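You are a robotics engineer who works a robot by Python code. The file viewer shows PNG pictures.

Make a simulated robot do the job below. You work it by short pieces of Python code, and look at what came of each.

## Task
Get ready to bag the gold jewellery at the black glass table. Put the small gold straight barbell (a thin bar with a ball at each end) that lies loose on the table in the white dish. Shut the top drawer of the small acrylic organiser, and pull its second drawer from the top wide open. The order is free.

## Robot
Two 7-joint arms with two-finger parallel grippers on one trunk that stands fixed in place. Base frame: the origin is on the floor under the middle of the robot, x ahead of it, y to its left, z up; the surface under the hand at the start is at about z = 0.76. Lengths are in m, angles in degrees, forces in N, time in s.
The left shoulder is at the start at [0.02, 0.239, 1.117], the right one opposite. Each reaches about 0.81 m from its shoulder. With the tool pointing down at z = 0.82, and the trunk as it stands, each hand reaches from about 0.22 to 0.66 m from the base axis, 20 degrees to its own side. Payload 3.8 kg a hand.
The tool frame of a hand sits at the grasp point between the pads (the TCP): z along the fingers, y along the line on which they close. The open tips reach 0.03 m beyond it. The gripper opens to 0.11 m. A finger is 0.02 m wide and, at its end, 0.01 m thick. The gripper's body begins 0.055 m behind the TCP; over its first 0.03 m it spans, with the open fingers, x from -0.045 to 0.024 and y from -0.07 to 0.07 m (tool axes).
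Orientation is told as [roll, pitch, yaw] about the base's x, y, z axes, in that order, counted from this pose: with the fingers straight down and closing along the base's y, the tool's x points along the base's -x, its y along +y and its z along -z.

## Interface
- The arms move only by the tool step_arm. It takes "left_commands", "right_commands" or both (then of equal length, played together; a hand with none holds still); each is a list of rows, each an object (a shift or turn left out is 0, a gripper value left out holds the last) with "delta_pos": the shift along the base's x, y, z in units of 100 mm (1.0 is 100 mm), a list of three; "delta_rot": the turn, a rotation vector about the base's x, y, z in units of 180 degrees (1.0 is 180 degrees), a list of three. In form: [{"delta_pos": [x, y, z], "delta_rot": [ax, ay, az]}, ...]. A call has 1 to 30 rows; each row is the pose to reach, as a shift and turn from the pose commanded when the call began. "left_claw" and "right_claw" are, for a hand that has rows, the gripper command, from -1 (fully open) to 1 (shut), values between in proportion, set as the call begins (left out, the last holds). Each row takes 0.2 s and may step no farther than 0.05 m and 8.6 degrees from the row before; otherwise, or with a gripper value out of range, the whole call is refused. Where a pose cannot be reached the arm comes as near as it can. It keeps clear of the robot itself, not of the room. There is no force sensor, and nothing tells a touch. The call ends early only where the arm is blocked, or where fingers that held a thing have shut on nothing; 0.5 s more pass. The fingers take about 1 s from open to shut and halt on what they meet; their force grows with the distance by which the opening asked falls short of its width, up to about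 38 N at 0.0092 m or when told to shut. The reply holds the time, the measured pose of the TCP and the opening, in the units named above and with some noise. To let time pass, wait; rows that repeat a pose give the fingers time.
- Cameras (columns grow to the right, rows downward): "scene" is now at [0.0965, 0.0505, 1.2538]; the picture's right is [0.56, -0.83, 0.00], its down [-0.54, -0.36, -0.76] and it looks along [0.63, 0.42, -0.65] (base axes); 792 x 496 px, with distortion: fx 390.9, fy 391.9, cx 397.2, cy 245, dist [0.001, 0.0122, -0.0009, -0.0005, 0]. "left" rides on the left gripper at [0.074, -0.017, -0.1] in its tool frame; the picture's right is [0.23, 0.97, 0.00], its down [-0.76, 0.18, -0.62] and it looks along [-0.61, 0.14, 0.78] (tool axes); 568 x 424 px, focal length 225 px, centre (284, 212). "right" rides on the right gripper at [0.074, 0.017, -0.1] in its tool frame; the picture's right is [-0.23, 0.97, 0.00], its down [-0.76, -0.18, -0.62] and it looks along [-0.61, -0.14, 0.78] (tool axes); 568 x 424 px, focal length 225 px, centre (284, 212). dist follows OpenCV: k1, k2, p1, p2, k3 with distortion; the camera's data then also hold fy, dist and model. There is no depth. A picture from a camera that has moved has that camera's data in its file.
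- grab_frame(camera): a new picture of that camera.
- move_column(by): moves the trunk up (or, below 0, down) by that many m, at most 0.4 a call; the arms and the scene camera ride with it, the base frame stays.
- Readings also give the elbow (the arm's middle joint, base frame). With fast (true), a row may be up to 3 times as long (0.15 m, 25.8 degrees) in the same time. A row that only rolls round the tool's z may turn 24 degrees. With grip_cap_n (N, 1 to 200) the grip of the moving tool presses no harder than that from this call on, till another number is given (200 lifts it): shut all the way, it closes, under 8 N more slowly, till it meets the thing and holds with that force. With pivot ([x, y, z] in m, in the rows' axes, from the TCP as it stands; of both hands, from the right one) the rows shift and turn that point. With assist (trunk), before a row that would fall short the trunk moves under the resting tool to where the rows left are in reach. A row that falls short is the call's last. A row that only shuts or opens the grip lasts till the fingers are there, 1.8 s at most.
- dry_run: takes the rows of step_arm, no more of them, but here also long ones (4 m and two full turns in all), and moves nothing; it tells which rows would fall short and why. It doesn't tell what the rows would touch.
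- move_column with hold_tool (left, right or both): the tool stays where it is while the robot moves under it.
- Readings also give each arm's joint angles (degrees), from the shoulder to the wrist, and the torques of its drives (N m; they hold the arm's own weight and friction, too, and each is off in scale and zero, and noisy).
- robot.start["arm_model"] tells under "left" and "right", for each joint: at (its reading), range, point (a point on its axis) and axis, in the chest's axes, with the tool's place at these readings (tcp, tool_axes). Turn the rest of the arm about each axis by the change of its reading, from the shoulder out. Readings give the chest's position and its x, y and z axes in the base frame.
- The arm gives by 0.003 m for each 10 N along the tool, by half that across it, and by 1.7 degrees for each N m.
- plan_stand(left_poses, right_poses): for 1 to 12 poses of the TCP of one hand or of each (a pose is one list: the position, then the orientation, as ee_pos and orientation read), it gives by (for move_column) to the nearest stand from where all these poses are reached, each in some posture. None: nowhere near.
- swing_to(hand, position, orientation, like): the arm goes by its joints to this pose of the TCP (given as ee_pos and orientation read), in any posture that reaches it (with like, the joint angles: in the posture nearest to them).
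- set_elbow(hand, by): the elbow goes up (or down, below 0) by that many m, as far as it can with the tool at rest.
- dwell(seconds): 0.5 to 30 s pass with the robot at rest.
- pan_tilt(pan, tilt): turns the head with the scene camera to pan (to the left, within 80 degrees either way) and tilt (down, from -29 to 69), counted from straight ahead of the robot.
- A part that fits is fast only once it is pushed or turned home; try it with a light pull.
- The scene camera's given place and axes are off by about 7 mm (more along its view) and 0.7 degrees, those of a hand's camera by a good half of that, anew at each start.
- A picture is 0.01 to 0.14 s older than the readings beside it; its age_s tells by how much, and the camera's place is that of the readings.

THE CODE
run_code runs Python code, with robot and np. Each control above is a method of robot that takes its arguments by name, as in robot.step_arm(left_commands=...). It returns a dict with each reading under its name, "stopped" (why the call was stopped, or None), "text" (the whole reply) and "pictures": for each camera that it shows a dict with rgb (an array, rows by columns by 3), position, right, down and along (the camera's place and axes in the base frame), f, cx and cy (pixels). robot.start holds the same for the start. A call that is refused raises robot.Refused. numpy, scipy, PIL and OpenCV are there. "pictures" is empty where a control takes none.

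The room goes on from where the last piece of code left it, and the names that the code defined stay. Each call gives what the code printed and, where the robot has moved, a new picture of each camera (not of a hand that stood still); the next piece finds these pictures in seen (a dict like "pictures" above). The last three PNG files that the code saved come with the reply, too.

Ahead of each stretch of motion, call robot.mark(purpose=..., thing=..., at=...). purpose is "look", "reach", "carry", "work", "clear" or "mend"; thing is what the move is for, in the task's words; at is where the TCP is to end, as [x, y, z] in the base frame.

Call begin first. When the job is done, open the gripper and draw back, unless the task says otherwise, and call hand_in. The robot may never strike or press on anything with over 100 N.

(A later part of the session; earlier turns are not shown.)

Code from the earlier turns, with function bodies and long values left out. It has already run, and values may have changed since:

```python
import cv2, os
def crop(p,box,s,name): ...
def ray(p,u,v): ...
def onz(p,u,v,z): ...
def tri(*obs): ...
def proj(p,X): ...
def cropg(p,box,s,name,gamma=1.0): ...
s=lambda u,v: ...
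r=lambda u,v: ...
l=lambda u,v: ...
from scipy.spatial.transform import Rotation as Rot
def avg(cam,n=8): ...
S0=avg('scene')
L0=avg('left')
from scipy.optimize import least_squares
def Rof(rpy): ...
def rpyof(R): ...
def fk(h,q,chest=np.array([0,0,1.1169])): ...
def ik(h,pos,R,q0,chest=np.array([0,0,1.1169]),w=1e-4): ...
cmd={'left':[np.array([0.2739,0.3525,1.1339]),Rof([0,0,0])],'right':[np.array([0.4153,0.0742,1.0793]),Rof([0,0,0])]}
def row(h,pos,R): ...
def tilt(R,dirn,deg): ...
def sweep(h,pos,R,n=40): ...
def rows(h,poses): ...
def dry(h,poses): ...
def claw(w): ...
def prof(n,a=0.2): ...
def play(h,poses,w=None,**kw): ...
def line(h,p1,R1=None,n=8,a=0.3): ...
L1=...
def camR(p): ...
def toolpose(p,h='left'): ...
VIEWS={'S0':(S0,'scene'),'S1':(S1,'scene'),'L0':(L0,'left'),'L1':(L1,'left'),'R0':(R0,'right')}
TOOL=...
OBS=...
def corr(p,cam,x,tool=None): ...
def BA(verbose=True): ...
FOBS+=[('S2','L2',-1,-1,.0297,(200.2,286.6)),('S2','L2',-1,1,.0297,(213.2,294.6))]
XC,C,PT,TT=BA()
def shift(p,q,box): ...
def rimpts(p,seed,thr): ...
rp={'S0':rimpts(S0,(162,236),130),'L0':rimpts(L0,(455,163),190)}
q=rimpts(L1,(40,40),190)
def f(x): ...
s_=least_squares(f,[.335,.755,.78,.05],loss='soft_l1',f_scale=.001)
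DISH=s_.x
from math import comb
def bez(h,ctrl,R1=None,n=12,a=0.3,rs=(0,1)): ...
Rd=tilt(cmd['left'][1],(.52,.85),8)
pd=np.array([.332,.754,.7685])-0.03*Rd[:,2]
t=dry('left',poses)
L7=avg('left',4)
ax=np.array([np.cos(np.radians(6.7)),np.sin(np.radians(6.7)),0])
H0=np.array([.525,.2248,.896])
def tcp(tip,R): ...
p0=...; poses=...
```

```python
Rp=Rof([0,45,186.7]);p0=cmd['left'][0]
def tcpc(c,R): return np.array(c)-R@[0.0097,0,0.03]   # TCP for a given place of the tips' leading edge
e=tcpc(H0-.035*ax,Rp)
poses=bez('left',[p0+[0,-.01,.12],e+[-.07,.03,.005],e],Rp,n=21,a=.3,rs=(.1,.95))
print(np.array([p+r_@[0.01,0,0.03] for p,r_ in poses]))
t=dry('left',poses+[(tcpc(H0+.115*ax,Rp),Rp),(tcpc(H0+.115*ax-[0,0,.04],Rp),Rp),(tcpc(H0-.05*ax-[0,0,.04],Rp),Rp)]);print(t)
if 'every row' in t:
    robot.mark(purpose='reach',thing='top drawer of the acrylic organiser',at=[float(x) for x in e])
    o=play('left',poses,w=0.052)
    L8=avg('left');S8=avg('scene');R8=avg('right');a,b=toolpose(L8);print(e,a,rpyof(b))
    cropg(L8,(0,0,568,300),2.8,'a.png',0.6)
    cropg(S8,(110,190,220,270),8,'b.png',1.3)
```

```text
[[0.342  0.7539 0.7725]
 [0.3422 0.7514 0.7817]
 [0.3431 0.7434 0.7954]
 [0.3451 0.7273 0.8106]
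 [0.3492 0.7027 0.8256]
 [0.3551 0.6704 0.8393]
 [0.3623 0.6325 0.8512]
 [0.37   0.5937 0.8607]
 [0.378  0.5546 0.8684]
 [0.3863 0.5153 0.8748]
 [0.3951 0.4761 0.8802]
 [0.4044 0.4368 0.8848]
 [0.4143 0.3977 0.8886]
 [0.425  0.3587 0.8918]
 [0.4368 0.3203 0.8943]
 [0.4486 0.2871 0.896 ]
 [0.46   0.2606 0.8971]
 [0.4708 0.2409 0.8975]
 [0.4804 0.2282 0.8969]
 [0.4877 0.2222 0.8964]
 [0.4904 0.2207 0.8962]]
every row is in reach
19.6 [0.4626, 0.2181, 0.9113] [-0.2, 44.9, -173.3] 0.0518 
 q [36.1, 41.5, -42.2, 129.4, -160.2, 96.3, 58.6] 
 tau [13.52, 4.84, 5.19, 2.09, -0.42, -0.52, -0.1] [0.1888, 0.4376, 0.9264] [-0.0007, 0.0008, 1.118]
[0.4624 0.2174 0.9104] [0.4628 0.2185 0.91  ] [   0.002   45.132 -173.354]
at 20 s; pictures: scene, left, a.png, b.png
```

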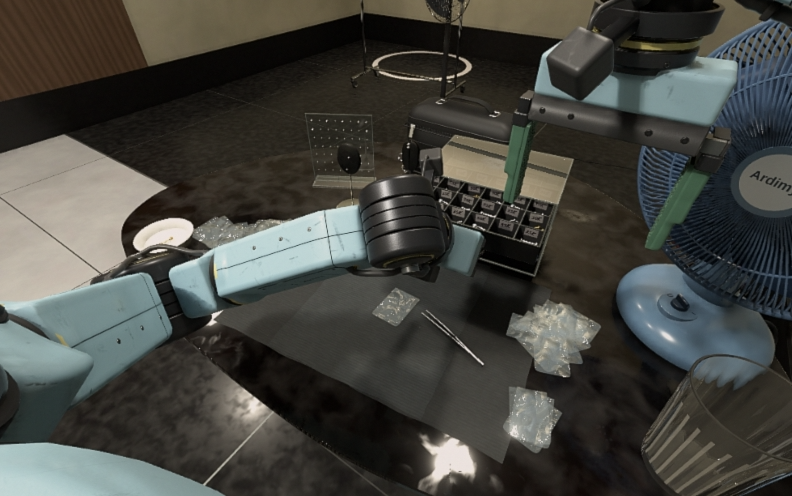

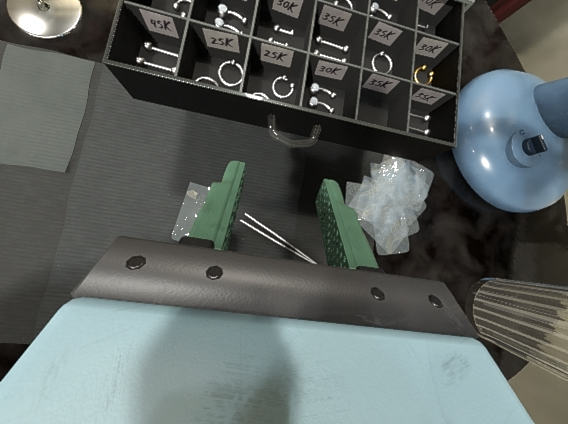

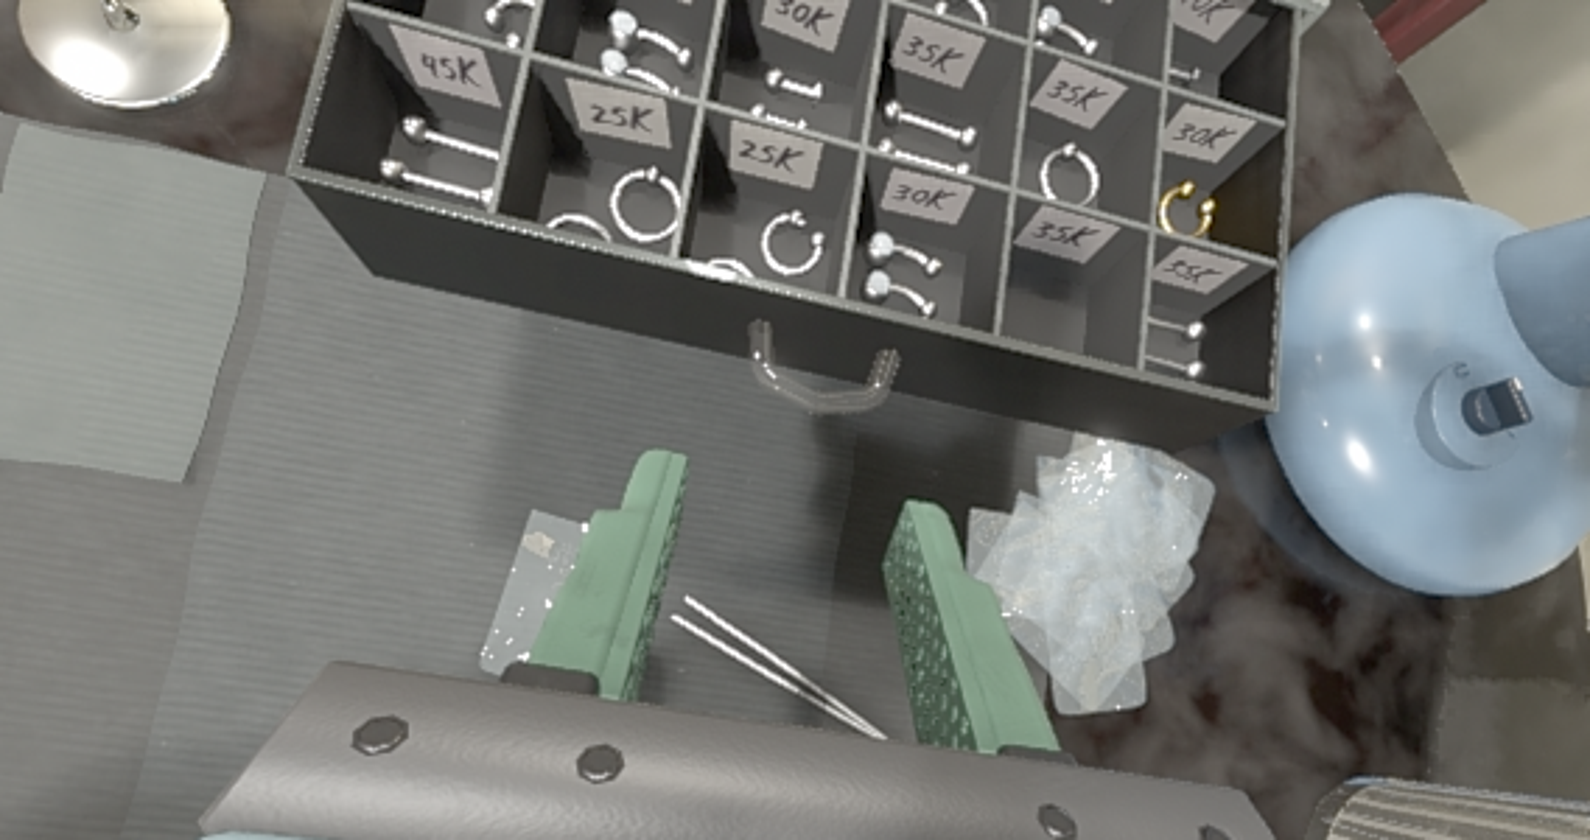

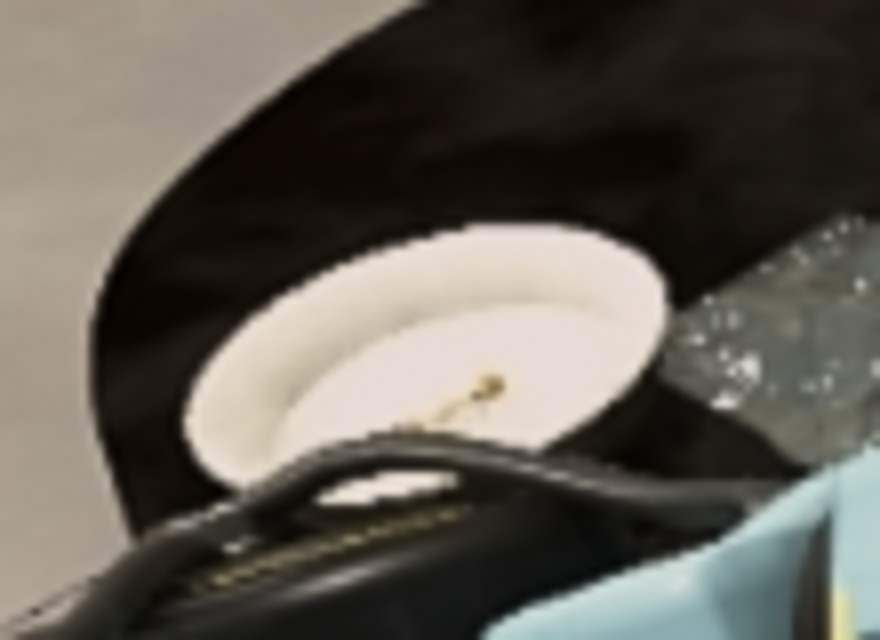

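```python
def addview(n,p,o):
    VIEWS[n]=(p,'left');a,b=toolpose(p)
    TOOL[n]=((a+np.array(o['left_ee_pos'])+2*cmd['left'][0])/4,b)
addview('L8',L8,o)
k=2.8
for n,uv in {'dTL':(288,175),'dBL':(374,274),'dTR':(1277,411),'hL':(760,326),'hR':(889,353),'twz1':(672,617),'twz2':(685,597),'sheet':(185,481),'bag3':(532,510),'bag1':(478,668),'stand':(121,18)}.items(): OBS[n]['L8']=(uv[0]/k,uv[1]/k)
OBS['g1']={'L8':(528/k,54/k),'S0':(380+283/6,160+228/6),'R0':(310+796/5,120+333/5)}
OBS['g5']={'L8':(1153/k,229/k),'S0':(380+843/6,160+388/6),'R0':(310+250/5,120+474/5)}
FOBS+=[('L8','L8',1,-1,.0518,(687/k,456/k)),('L8','L8',1,1,.0518,(908/k,501/k)),('L8','L8',-1,1,.0518,(883/k,562/k))]
XC,C,PT,TT=BA()
d=PT['dTL']-PT['dTR'];print('yaw',np.degrees(np.arctan2(-d[0],d[1])),np.linalg.norm(d))
s0=lambda u,v:(C['S0'],380+u/6,160+v/6)
for z in (.761,.763): print('case bottom',onz(*s0(240,472),z),onz(*s0(930,692),z))
for z in (.912,.915,.918):
  print('top',[onz(C['S0'],370+u/5,90+v/5,z) for u,v in [(260,400),(943,567),(1018,343),(428,222)]])
print('handle',[onz(C['L8'],u/k,v/k,PT['hL'][2]) for u,v in[(750,326),(752,370),(818,415),(886,398),(899,355)]])
cropg(R8,(310,120,568,290),5,'b.png',0.6)
cropg(L8,(230,90,360,200),9,'a.png',0.6)
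```

```text
rms 0.6173093616953648 
 [[ 0.0002  0.     -0.0011  0.006  -0.0036 -0.004 ]
 [ 0.0002 -0.0032 -0.0031 -0.0024  0.0032  0.0054]
 [-0.0009 -0.0053  0.0012  0.0055  0.0015 -0.0097]] [0.0095 0.0299] 
 [[ 0.0001  0.0003  0.0002]
 [ 0.0002 -0.0003 -0.0001]
 [-0.0002 -0.0003 -0.0003]
 [ 0.0001 -0.0001 -0.0002]
 [-0.0001  0.0003  0.0004]]
ballF [0.3117 0.5657 0.7626] [0.0007 0.0006 0.0013] {'L1': [0.1, -0.2], 'L0': [0.2, -0.3], 'S1': [-0.3, -0.1], 'L2': [0.1, 0.0]}
ballN [0.2894 0.5649 0.763 ] [0.0007 0.0006 0.0012] {'L1': [0.2, 0.0], 'L0': [0.3, -0.3], 'S1': [-0.1, -0.2], 'L2': [-0.0, -0.2]}
matNL [0.2641 0.519  0.7574] [0.0012 0.0026 0.0036] {'L0': [-0.2, 0.2], 'S1': [-0.2, 0.1]}
matNR [0.3222 0.0509 0.7583] [0.0009 0.0008 0.0023] {'L0': [-0.2, 0.2], 'S0': [-0.1, 0.2], 'R0': [0.1, 0.1]}
twz [0.4271 0.1246 0.7647] [0.0013 0.0008 0.0025] {'L0': [0.1, -0.1], 'S0': [0.4, -0.0], 'R0': [0.3, -0.2]}
twz1 [0.4583 0.2461 0.7659] [0.0009 0.0007 0.0021] {'L0': [-0.0, -0.3], 'S0': [-0.0, -0.3], 'R0': [-0.1, -0.3], 'L8': [0.1, -0.2]}
twz2 [0.4675 0.2437 0.7657] [0.001  0.0007 0.0022] {'L0': [0.3, 0.3], 'S0': [0.7, -0.2], 'R0': [-0.3, -0.4], 'L8': [-0.3, 0.1]}
bag1 [0.4162 0.3154 0.7582] [0.0008 0.0009 0.0021] {'L0': [-0.1, 1.7], 'S0': [-0.5, 0.4], 'R0': [0.1, -0.1], 'L8': [0.3, 0.1]}
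bag2 [0.4851 0.2664 0.7611] [0.0016 0.0011 0.0028] {'L0': [0.1, -0.2], 'S0': [0.3, 0.0], 'R0': [0.2, -0.0]}
bag3 [0.4855 0.3156 0.7602] [0.0011 0.001  0.0024] {'L0': [-0.5, -0.3], 'S0': [-0.7, -0.2], 'R0': [-0.3, 0.2], 'L8': [-0.1, -0.1]}
sheet [0.4564 0.4428 0.7593] [0.001  0.0017 0.0024] {'L0': [0.7, -0.1], 'S0': [1.4, 0.3], 'R0': [-0.6, 0.2], 'L8': [-0.9, 0.2]}
dTL [0.5122 0.3344 0.9095] [0.0011 0.0012 0.0016] {'S0': [-0.9, 0.0], 'R0': [-0.1, -0.1], 'L0': [-0.5, -0.2], 'L8': [0.1, -0.2]}
dBL [0.5123 0.334  0.8772] [0.0014 0.0015 0.0024] {'S0': [0.2, 0.1], 'R0': [-0.4, 0.4], 'L8': [-0.4, 0.1]}
dTR [0.5395 0.115  0.9097] [0.0011 0.0008 0.0013] {'S0': [0.5, 0.2], 'R0': [0.8, 0.1], 'L8': [-0.0, 0.1]}
cTL [0.6228 0.3537 0.9126] [0.005  0.0038 0.004 ] {'S0': [-0.2, -0.5], 'R0': [-0.3, -0.2]}
cTR [0.6606 0.1261 0.9072] [0.0087 0.0014 0.0062] {'S0': [-0.3, -0.0], 'R0': [-0.3, 0.1]}
cBL [0.6237 0.3514 0.7572] [0.0043 0.0019 0.0044] {'S0': [-0.2, 0.3], 'L0': [-0.2, 0.5]}
hL [0.5232 0.2406 0.8957] [0.0012 0.0006 0.0017] {'S0': [0.0, 0.3], 'R0': [0.4, 0.1], 'L0': [0.1, -0.1], 'L8': [0.2, -0.1]}
hR [0.5274 0.2091 0.8963] [0.0013 0.0006 0.0019] {'S0': [-0.1, -0.1], 'L0': [0.3, -0.2], 'L8': [0.2, -0.0]}
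stand [0.6294 0.5254 0.7653] [0.0024 0.0026 0.003 ] {'S0': [0.0, -0.1], 'R0': [1.4, -0.6], 'L0': [-0.0, 0.1], 'L8': [0.8, -0.2]}
g1 [0.5532 0.3011 0.9118] [0.0023 0.0015 0.0026] {'L8': [-0.1, 0.1], 'S0': [0.2, -0.1], 'R0': [-0.0, 0.1]}
g5 [0.5754 0.1555 0.9075] [0.0014 0.0007 0.0014] {'L8': [-0.1, 0.1], 'S0': [-0.0, -0.3], 'R0': [-0.2, 0.0]}
[[0.1, 0.1], [-0.3, 0.2], [0.2, -1.1], [-0.3, -0.2], [0.5, 0.1], [-0.4, -0.1], [-0.4, 0.2], [0.0, -0.6], [-0.4, -0.1], [0.4, 0.8], [0.4, -0.0], [0.5, 0.1], [-0.7, -0.3], [-0.1, 0.8], [0.3, -1.0], [-0.6, -0.2], [0.3, 0.3], [0.8, 0.4], [-0.5, -0.7], [0.9, 0.2], [-0.4, 0.0], [-0.3, 0.8]]
yaw 7.097257397141701 0.22107040324594796
case bottom [0.6207 0.3492 0.761 ] [0.6479 0.1245 0.761 ]
case bottom [0.6186 0.348  0.763 ] [0.6456 0.1242 0.763 ]
top [array([0.6236, 0.3537, 0.912 ]), array([0.6539, 0.1245, 0.912 ]), array([0.8146, 0.1451, 0.912 ]), array([0.7852, 0.372 , 0.912 ])]
top [array([0.619, 0.351, 0.915]), array([0.649 , 0.1239, 0.915 ]), array([0.8083, 0.1443, 0.915 ]), array([0.7792, 0.3692, 0.915 ])]
top [array([0.6143, 0.3483, 0.918 ]), array([0.6441, 0.1232, 0.918 ]), array([0.802 , 0.1435, 0.918 ]), array([0.7732, 0.3664, 0.918 ])]
handle [array([0.5222, 0.2429, 0.8957]), array([0.512 , 0.2395, 0.8957]), array([0.5067, 0.2217, 0.8957]), array([0.5164, 0.2069, 0.8957]), array([0.5281, 0.2066, 0.8957])]
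at 20 s; pictures: b.png, a.png
```

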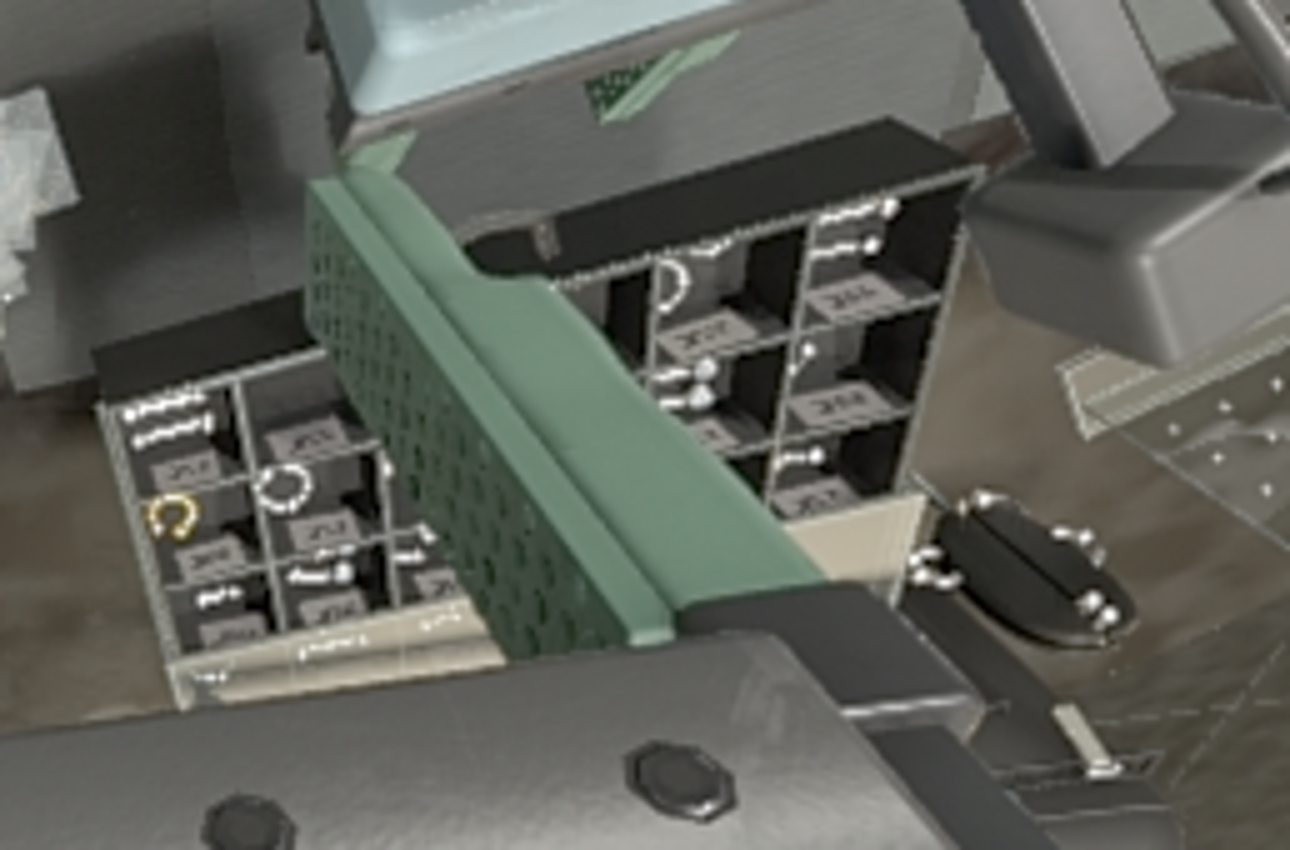

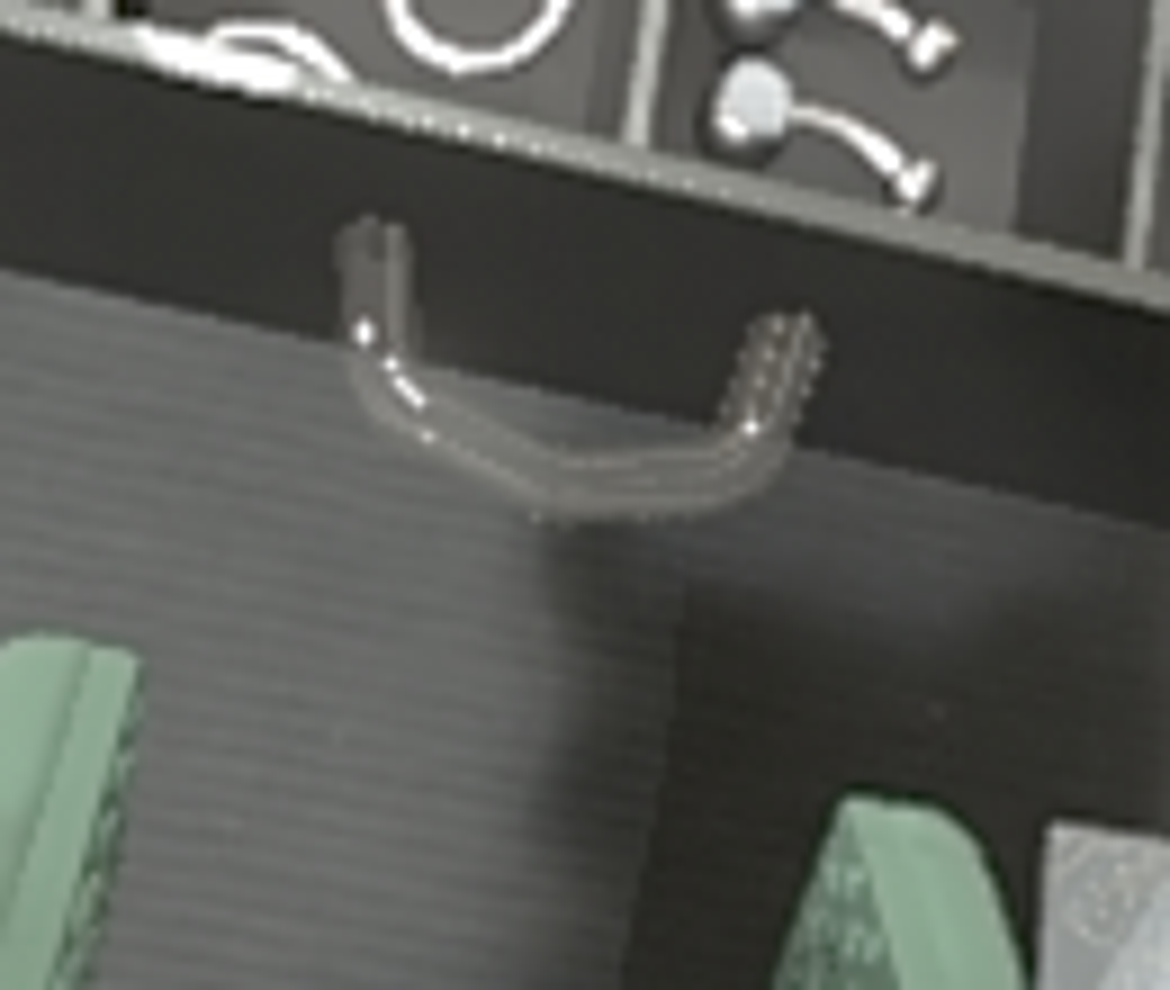

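```python
YAW=7.1
ax=np.array([np.cos(np.radians(YAW)),np.sin(np.radians(YAW)),0]);lat=np.array([-ax[1],ax[0],0]);H0=np.array([.5256,.2246,.895])
Rp=Rof([0,45,180+YAW])
e=tcpc(H0+.099*ax,Rp)
poses=line('left',e,Rp,n=14,a=.35)
t=dry('left',poses);print(t)
if 'every row' in t:
    robot.mark(purpose='work',thing='top drawer of the acrylic organiser',at=[float(x) for x in tcpc(H0+.109*ax,Rp)])
    o=play('left',poses)
    L9=avg('left');S9=avg('scene');R9=avg('right');a,b=toolpose(L9);print(e,a,rpyof(b));addview('L9',L9,o)
    cropg(L9,(0,0,568,300),2.8,'a.png',0.6)
    cropg(S9,(380,130,590,290),6,'b.png',0.5)
```

```text
every row is in reach
22.8 [0.5967, 0.2344, 0.9075] [0.0, 44.9, -172.9] 0.0518 
 q [48.1, 32.7, -42.8, 98.4, -157.4, 82.0, 46.8] 
 tau [19.42, 2.54, 5.21, 2.41, -0.42, -0.6, -0.06] [0.2461, 0.3956, 0.9466] [-0.0008, 0.0008, 1.118]
[0.596  0.2334 0.9094] [0.5955 0.2351 0.9076] [  -0.0614   44.8966 -172.8214]
at 23 s; pictures: scene, left, a.png, b.png
```

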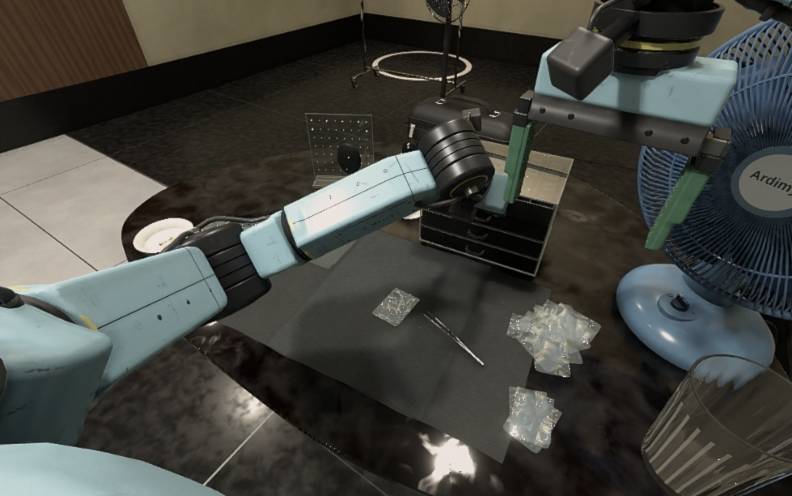

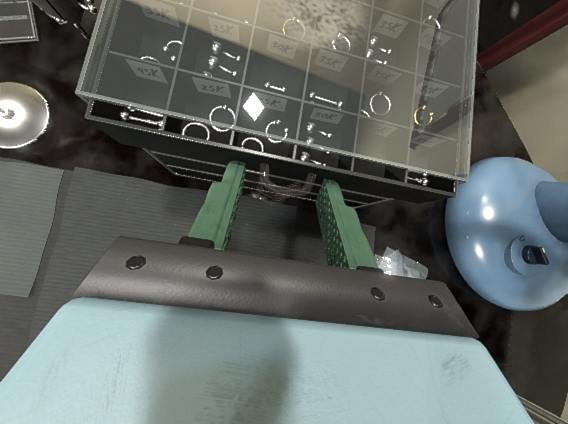

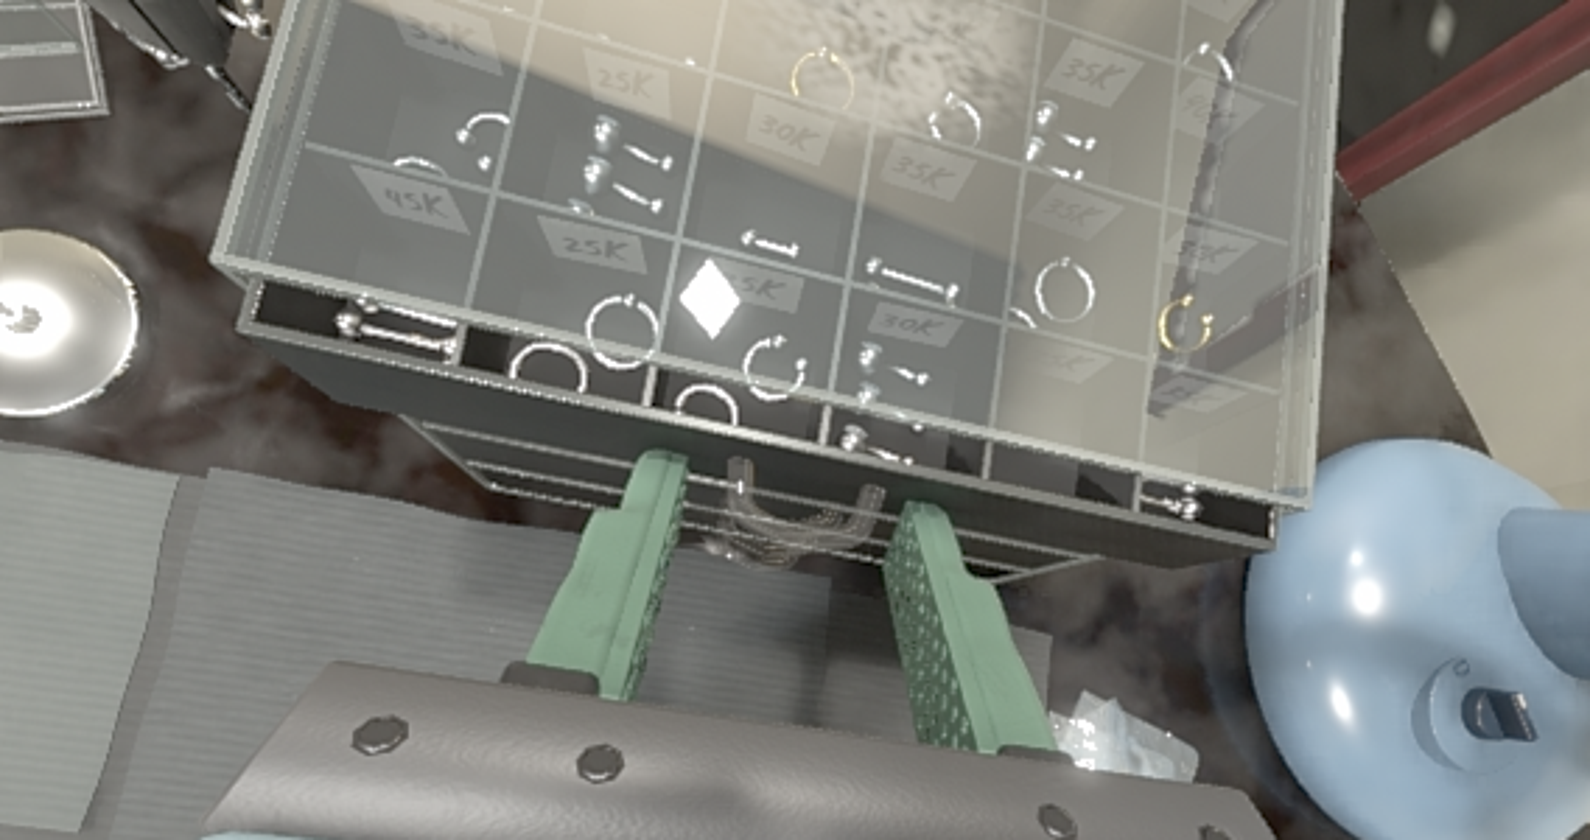

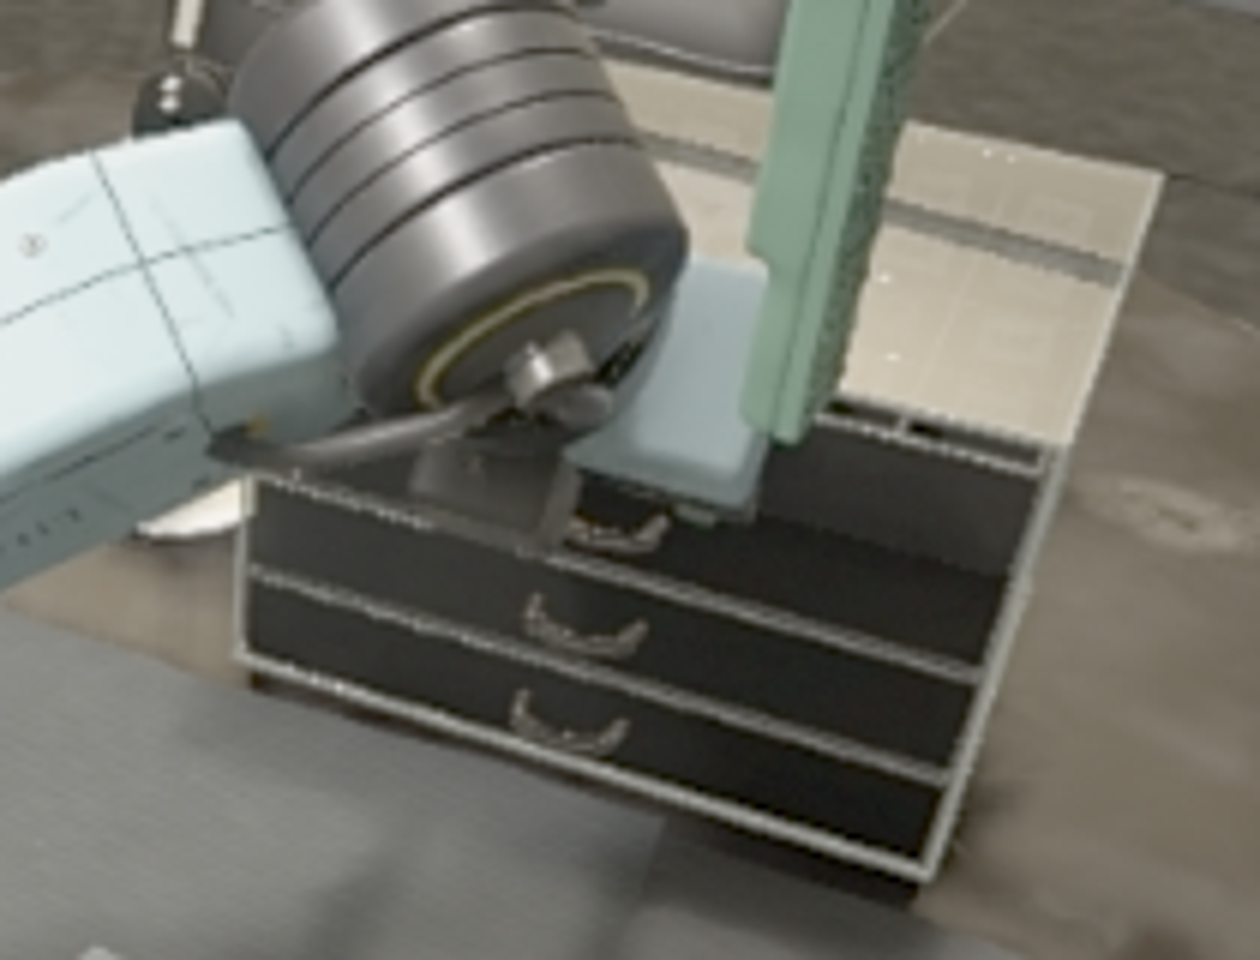

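```python
VIEWS['S9']=(S9,'scene')
s9=lambda u,v:(380+u/6,130+v/6)
OBS['cTL']['L9']=(210/k,261/k);OBS['cTR']['L9']=(1314/k,503/k);OBS['cBL']['L9']=(488/k,488/k)
OBS['dTR9']={'L9':(1275/k,550/k),'S9':s9(1040,472)}
XC,C,PT,TT=BA(False)
def loc(X): d=np.array(X)-H0;return np.array([d@ax,d@lat,X[2]])
for n in('dTL','dTR','hL','hR','cTL','cTR','cBL','dTR9'):print(n,loc(PT[n]))
print('drawer front now',loc(onz(C['L9'],236/k,330/k,PT['dTL'][2])),loc(onz(C['L9'],1275/k,550/k,PT['dTL'][2])))
print('top handle',loc(onz(C['L9'],740/k,462/k,.896)),loc(onz(C['L9'],876/k,490/k,.896)))
print('tip edge',loc(TT['L9'][0]+TT['L9'][1]@[.0097,0,.03]))
def onface(p,u,v,s_):
    o_,d=ray(p,u,v);return loc(o_+d*((H0+s_*ax-o_)@ax)/(d@ax))
for s_ in(.108,.110,.112):
    print(s_,[onface(C['S9'],*s9(u,v),s_) for u,v in[(662,521),(641,626),(535,599),(621,724),(521,695),(930,877),(943,776),(978,677)]])
cropg(R9,(310,120,568,290),5,'b.png',0.6)
cropg(L9,(220,120,350,230),9,'a.png',0.6)
```

```text
dTL [0.0002 0.1105 0.9094]
dTR [-0.     -0.1105  0.9097]
hL [-0.0006  0.0161  0.8957]
hR [-0.0004 -0.0157  0.8964]
cTL [0.1106 0.1146 0.9134]
cTR [ 0.1119 -0.1146  0.9142]
cBL [0.11   0.1133 0.76  ]
dTR9 [ 0.1007 -0.11    0.9097]
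drawer front now [0.1005 0.1105 0.9094] [ 0.1008 -0.1102  0.9094]
top handle [0.0997 0.0155 0.896 ] [ 0.0997 -0.0166  0.896 ]
tip edge [0.0993 0.001  0.8943]
0.108 [array([ 0.108 , -0.0169,  0.8593]), array([ 0.108 , -0.0166,  0.8208]), array([0.108 , 0.0161, 0.8194]), array([ 0.108 , -0.0162,  0.7823]), array([0.108 , 0.0159, 0.7815]), array([ 0.108 , -0.1147,  0.7608]), array([ 0.108 , -0.1097,  0.7993]), array([ 0.108 , -0.1107,  0.8369])]
0.11 [array([ 0.11  , -0.0165,  0.8578]), array([ 0.11  , -0.0163,  0.8193]), array([0.11  , 0.0166, 0.8178]), array([ 0.11  , -0.0159,  0.7806]), array([0.11  , 0.0164, 0.7798]), array([ 0.11  , -0.1147,  0.759 ]), array([ 0.11  , -0.1097,  0.7977]), array([ 0.11  , -0.1107,  0.8354])]
0.112 [array([ 0.112 , -0.0162,  0.8564]), array([ 0.112 , -0.0159,  0.8177]), array([0.112 , 0.0171, 0.8162]), array([ 0.112 , -0.0155,  0.7789]), array([0.112 , 0.0169, 0.7781]), array([ 0.112 , -0.1147,  0.7572]), array([ 0.112 , -0.1097,  0.7961]), array([ 0.112 , -0.1107,  0.8339])]
at 23 s; pictures: b.png, a.png
```

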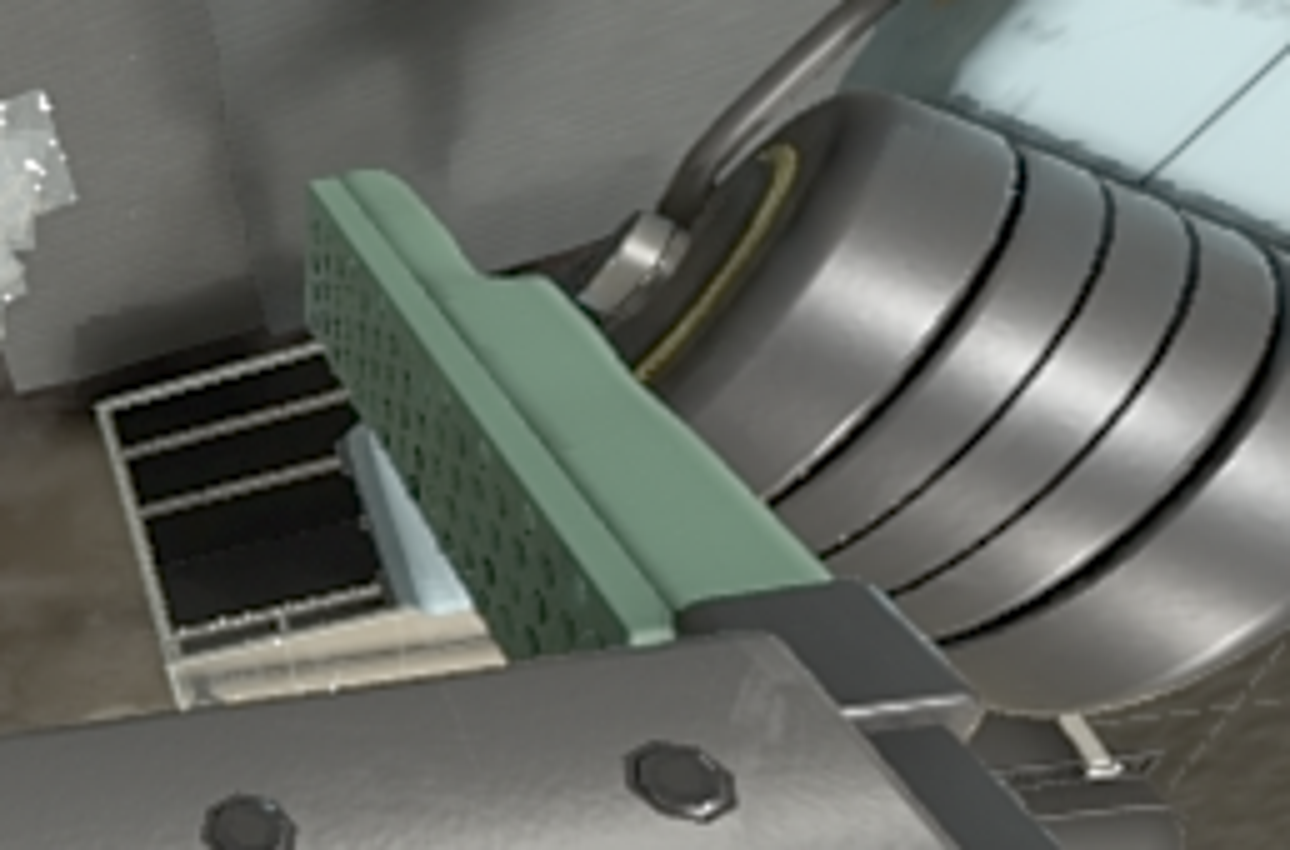

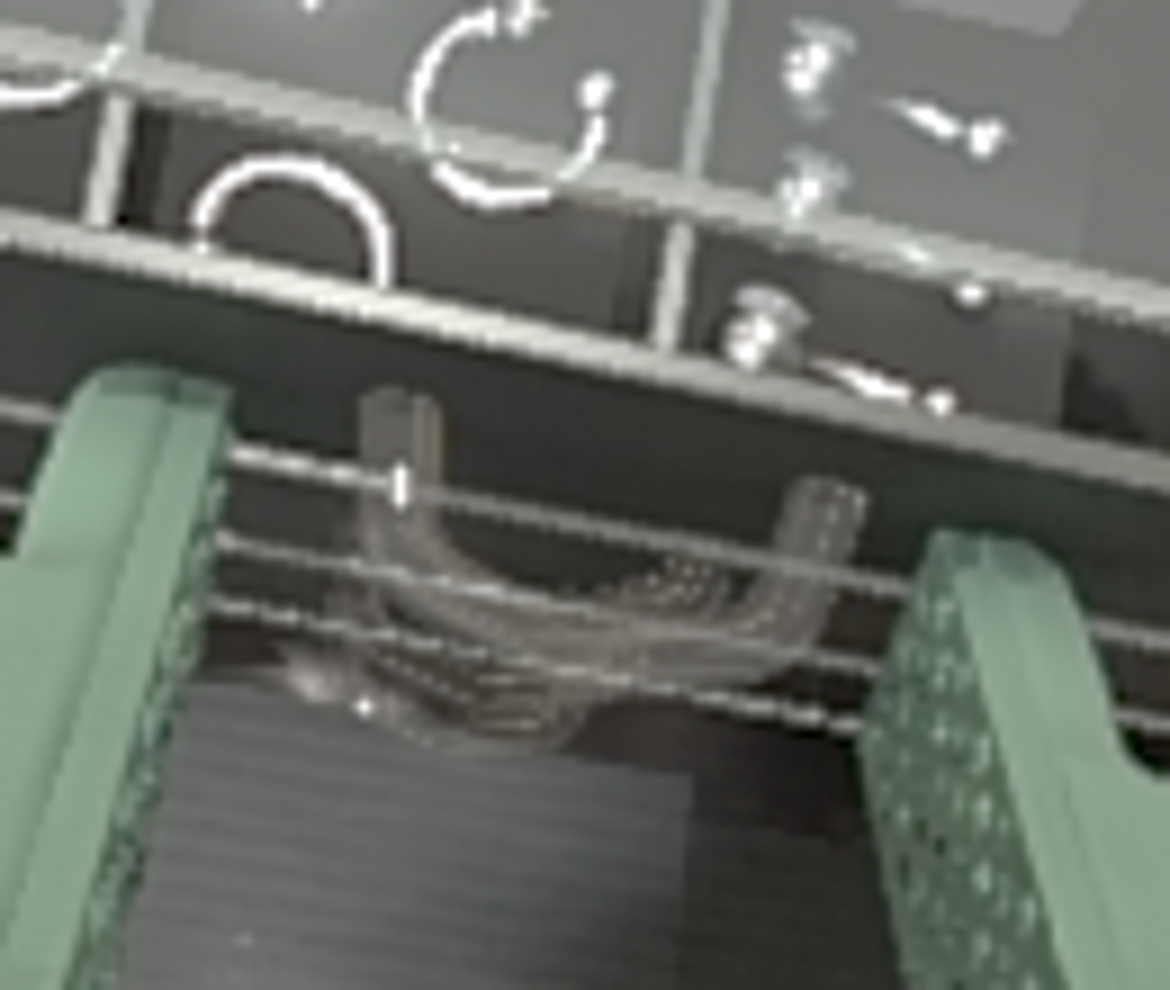

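```python
e=tcpc(H0+.110*ax-.0008*lat,Rp)
o=play('left',line('left',e,Rp,n=4,a=.45))
L10=avg('left');S10=avg('scene');R10=avg('right');a,b=toolpose(L10);print(e,a,rpyof(b));addview('L10',L10,o)
c=corr(L10,'left',XC,TOOL['L10'])
print('case shift in right cam',shift(R9,R10,(322,192,350,215)),'scene',shift(S9,S10,(520,262,545,285)))
cropg(L10,(0,0,568,300),2.8,'a.png',0.6)
cropg(S10,(380,130,590,290),6,'b.png',0.5)
cropg(R10,(320,180,420,270),10,'c.png',0.6)
```

```text
23.8 [0.606, 0.2359, 0.9098] [0.1, 44.9, -172.9] 0.0518 
 q [49.1, 31.8, -42.9, 95.8, -157.3, 80.8, 45.9] 
 tau [19.61, 2.85, 5.24, 2.76, -0.48, -0.67, -0.03] [0.2502, 0.3952, 0.9492] [-0.0008, 0.0008, 1.118]
[0.607  0.2339 0.9094] [0.6056 0.2357 0.9097] [  -0.031    44.9542 -172.865 ]
case shift in right cam (array([ 0.0391, -0.0171], dtype=float32), 0.997) scene (array([ 0.0173, -0.0139], dtype=float32), 0.999)
at 24 s; pictures: scene, left, a.png, b.png, c.png
```

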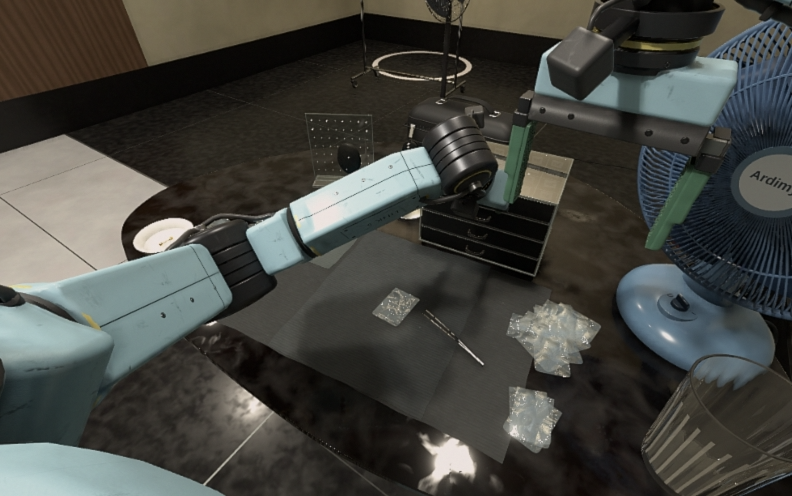

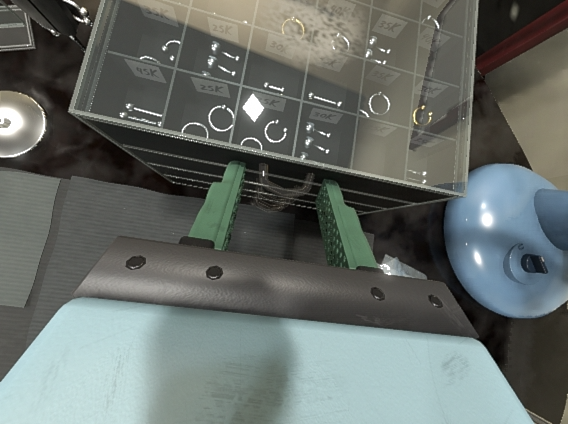

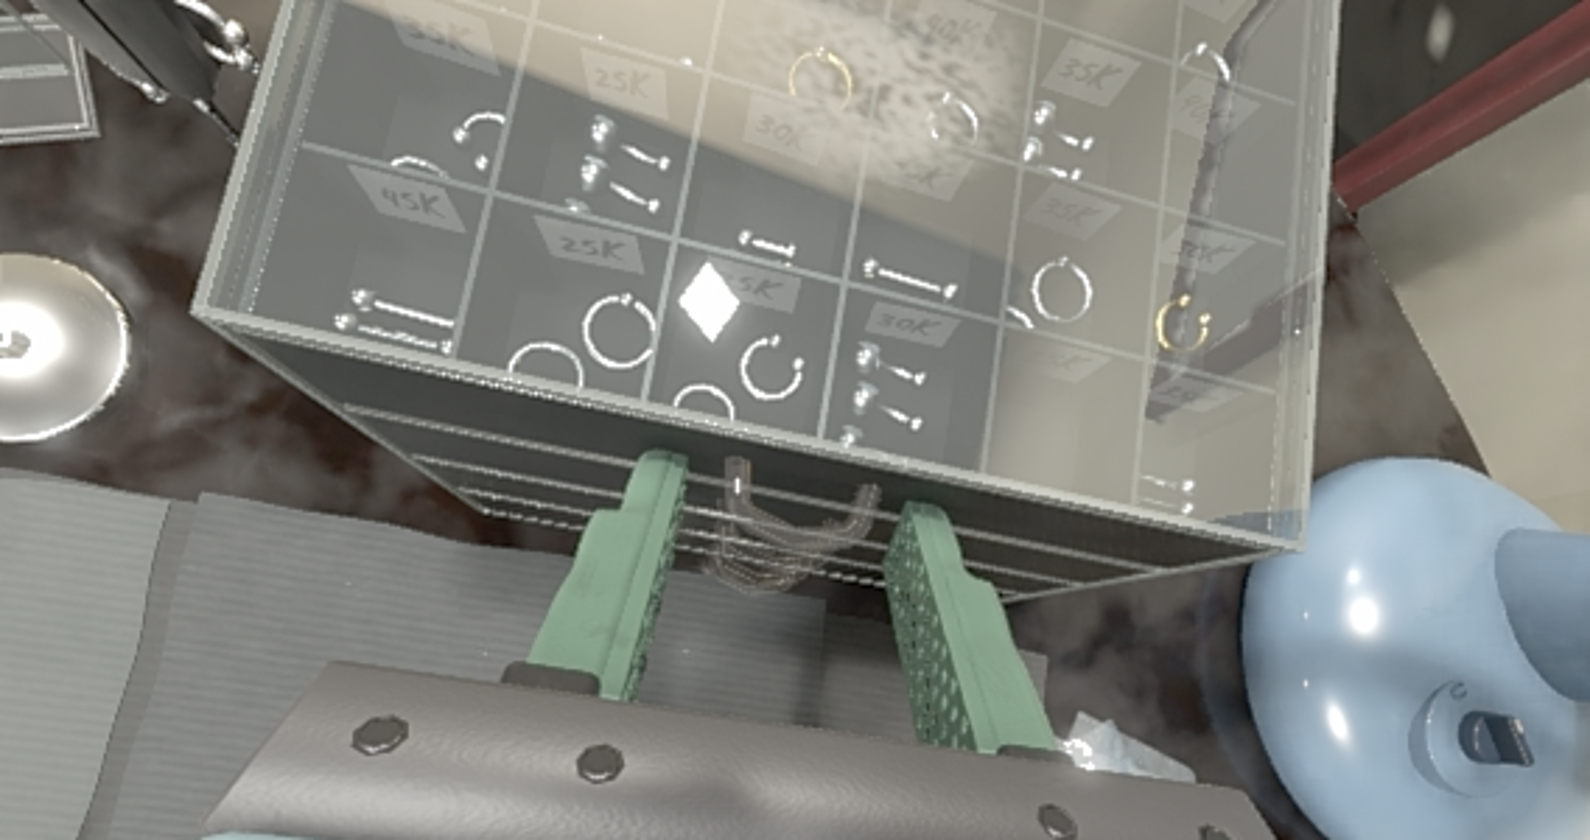

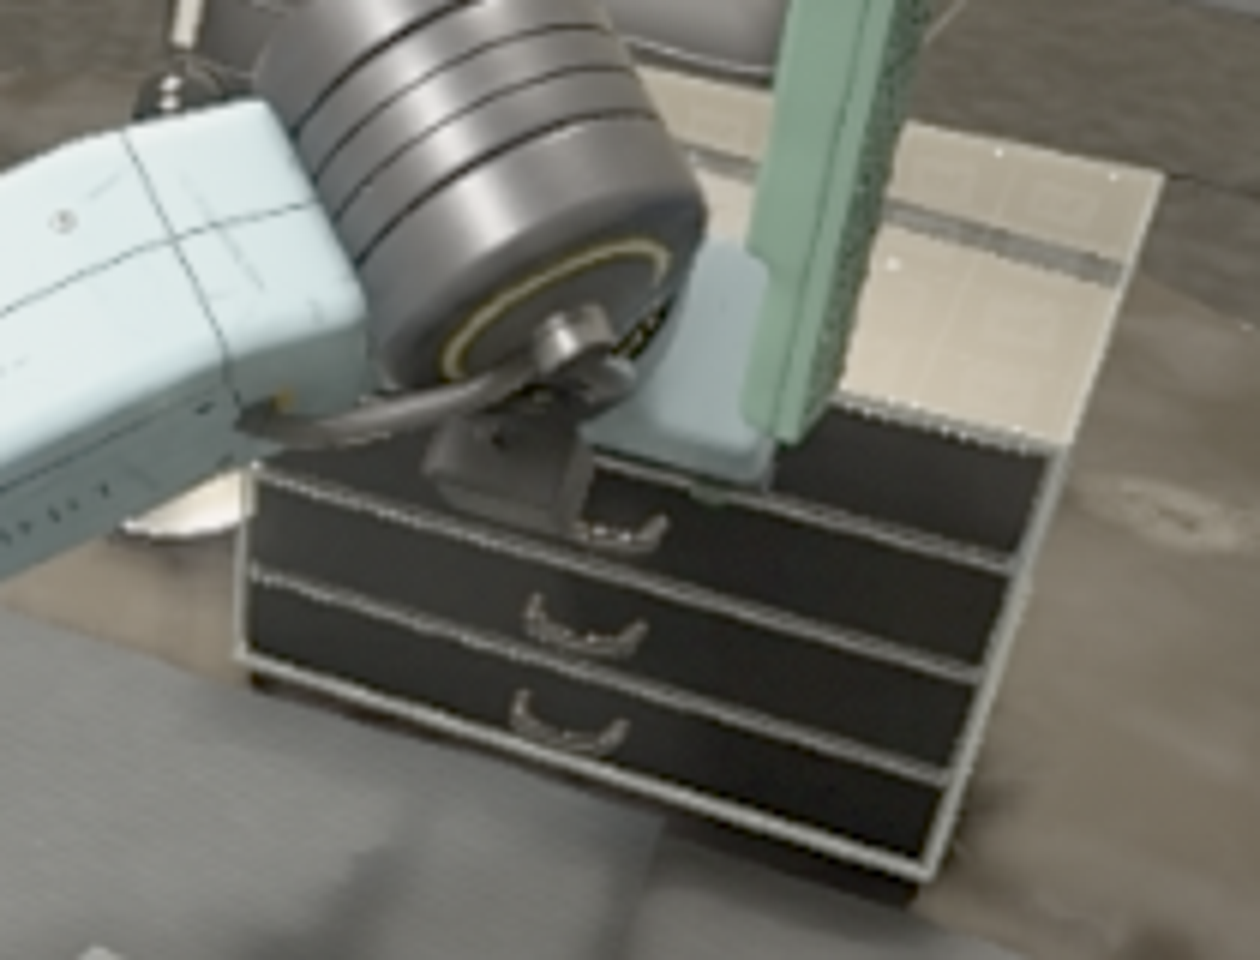

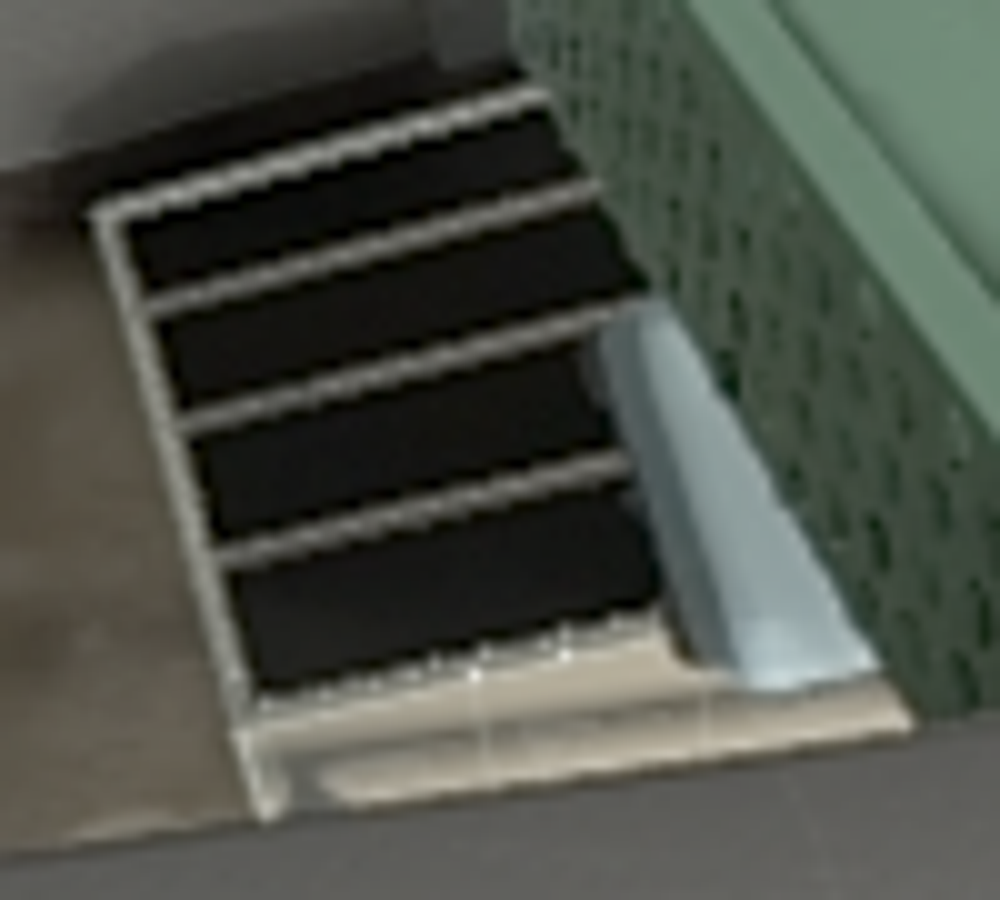

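```python
print('case top front',loc(onz(c,191/k,312/k,.9138)),loc(onz(c,1306/k,548/k,.9138)))
print('case top front before',loc(onz(C['L9'],210/k,261/k,.9138)),loc(onz(C['L9'],1314/k,503/k,.9138)))
sh=shift(L9,L10,(200,70,400,140))[0];print(sh)
print('drawer front',loc(onz(c,236/k+sh[0],330/k+sh[1],.9095)),loc(onz(c,1275/k+sh[0],550/k+sh[1],.9095)))
print('top handle',loc(onz(c,738/k,461/k,.896)),loc(onz(c,871/k,489/k,.896)))
print('tip edge',loc(TOOL['L10'][0]+TOOL['L10'][1]@[.0097,0,.03]))
cropg(L10,(60,90,200,200),8,'a.png',0.6)
cropg(L10,(220,130,350,230),9,'b.png',0.6)
```

```text
case top front [0.1111 0.1147 0.9138] [ 0.1116 -0.1155  0.9138]
case top front before [0.1104 0.1142 0.9138] [ 0.1122 -0.1152  0.9138]
[-0.9206  0.0545]
drawer front [0.111  0.1107 0.9095] [ 0.111  -0.1111  0.9095]
top handle [0.1103 0.0153 0.896 ] [ 0.1102 -0.0164  0.896 ]
tip edge [0.1095 0.0002 0.8952]
at 24 s; pictures: a.png, b.png
```

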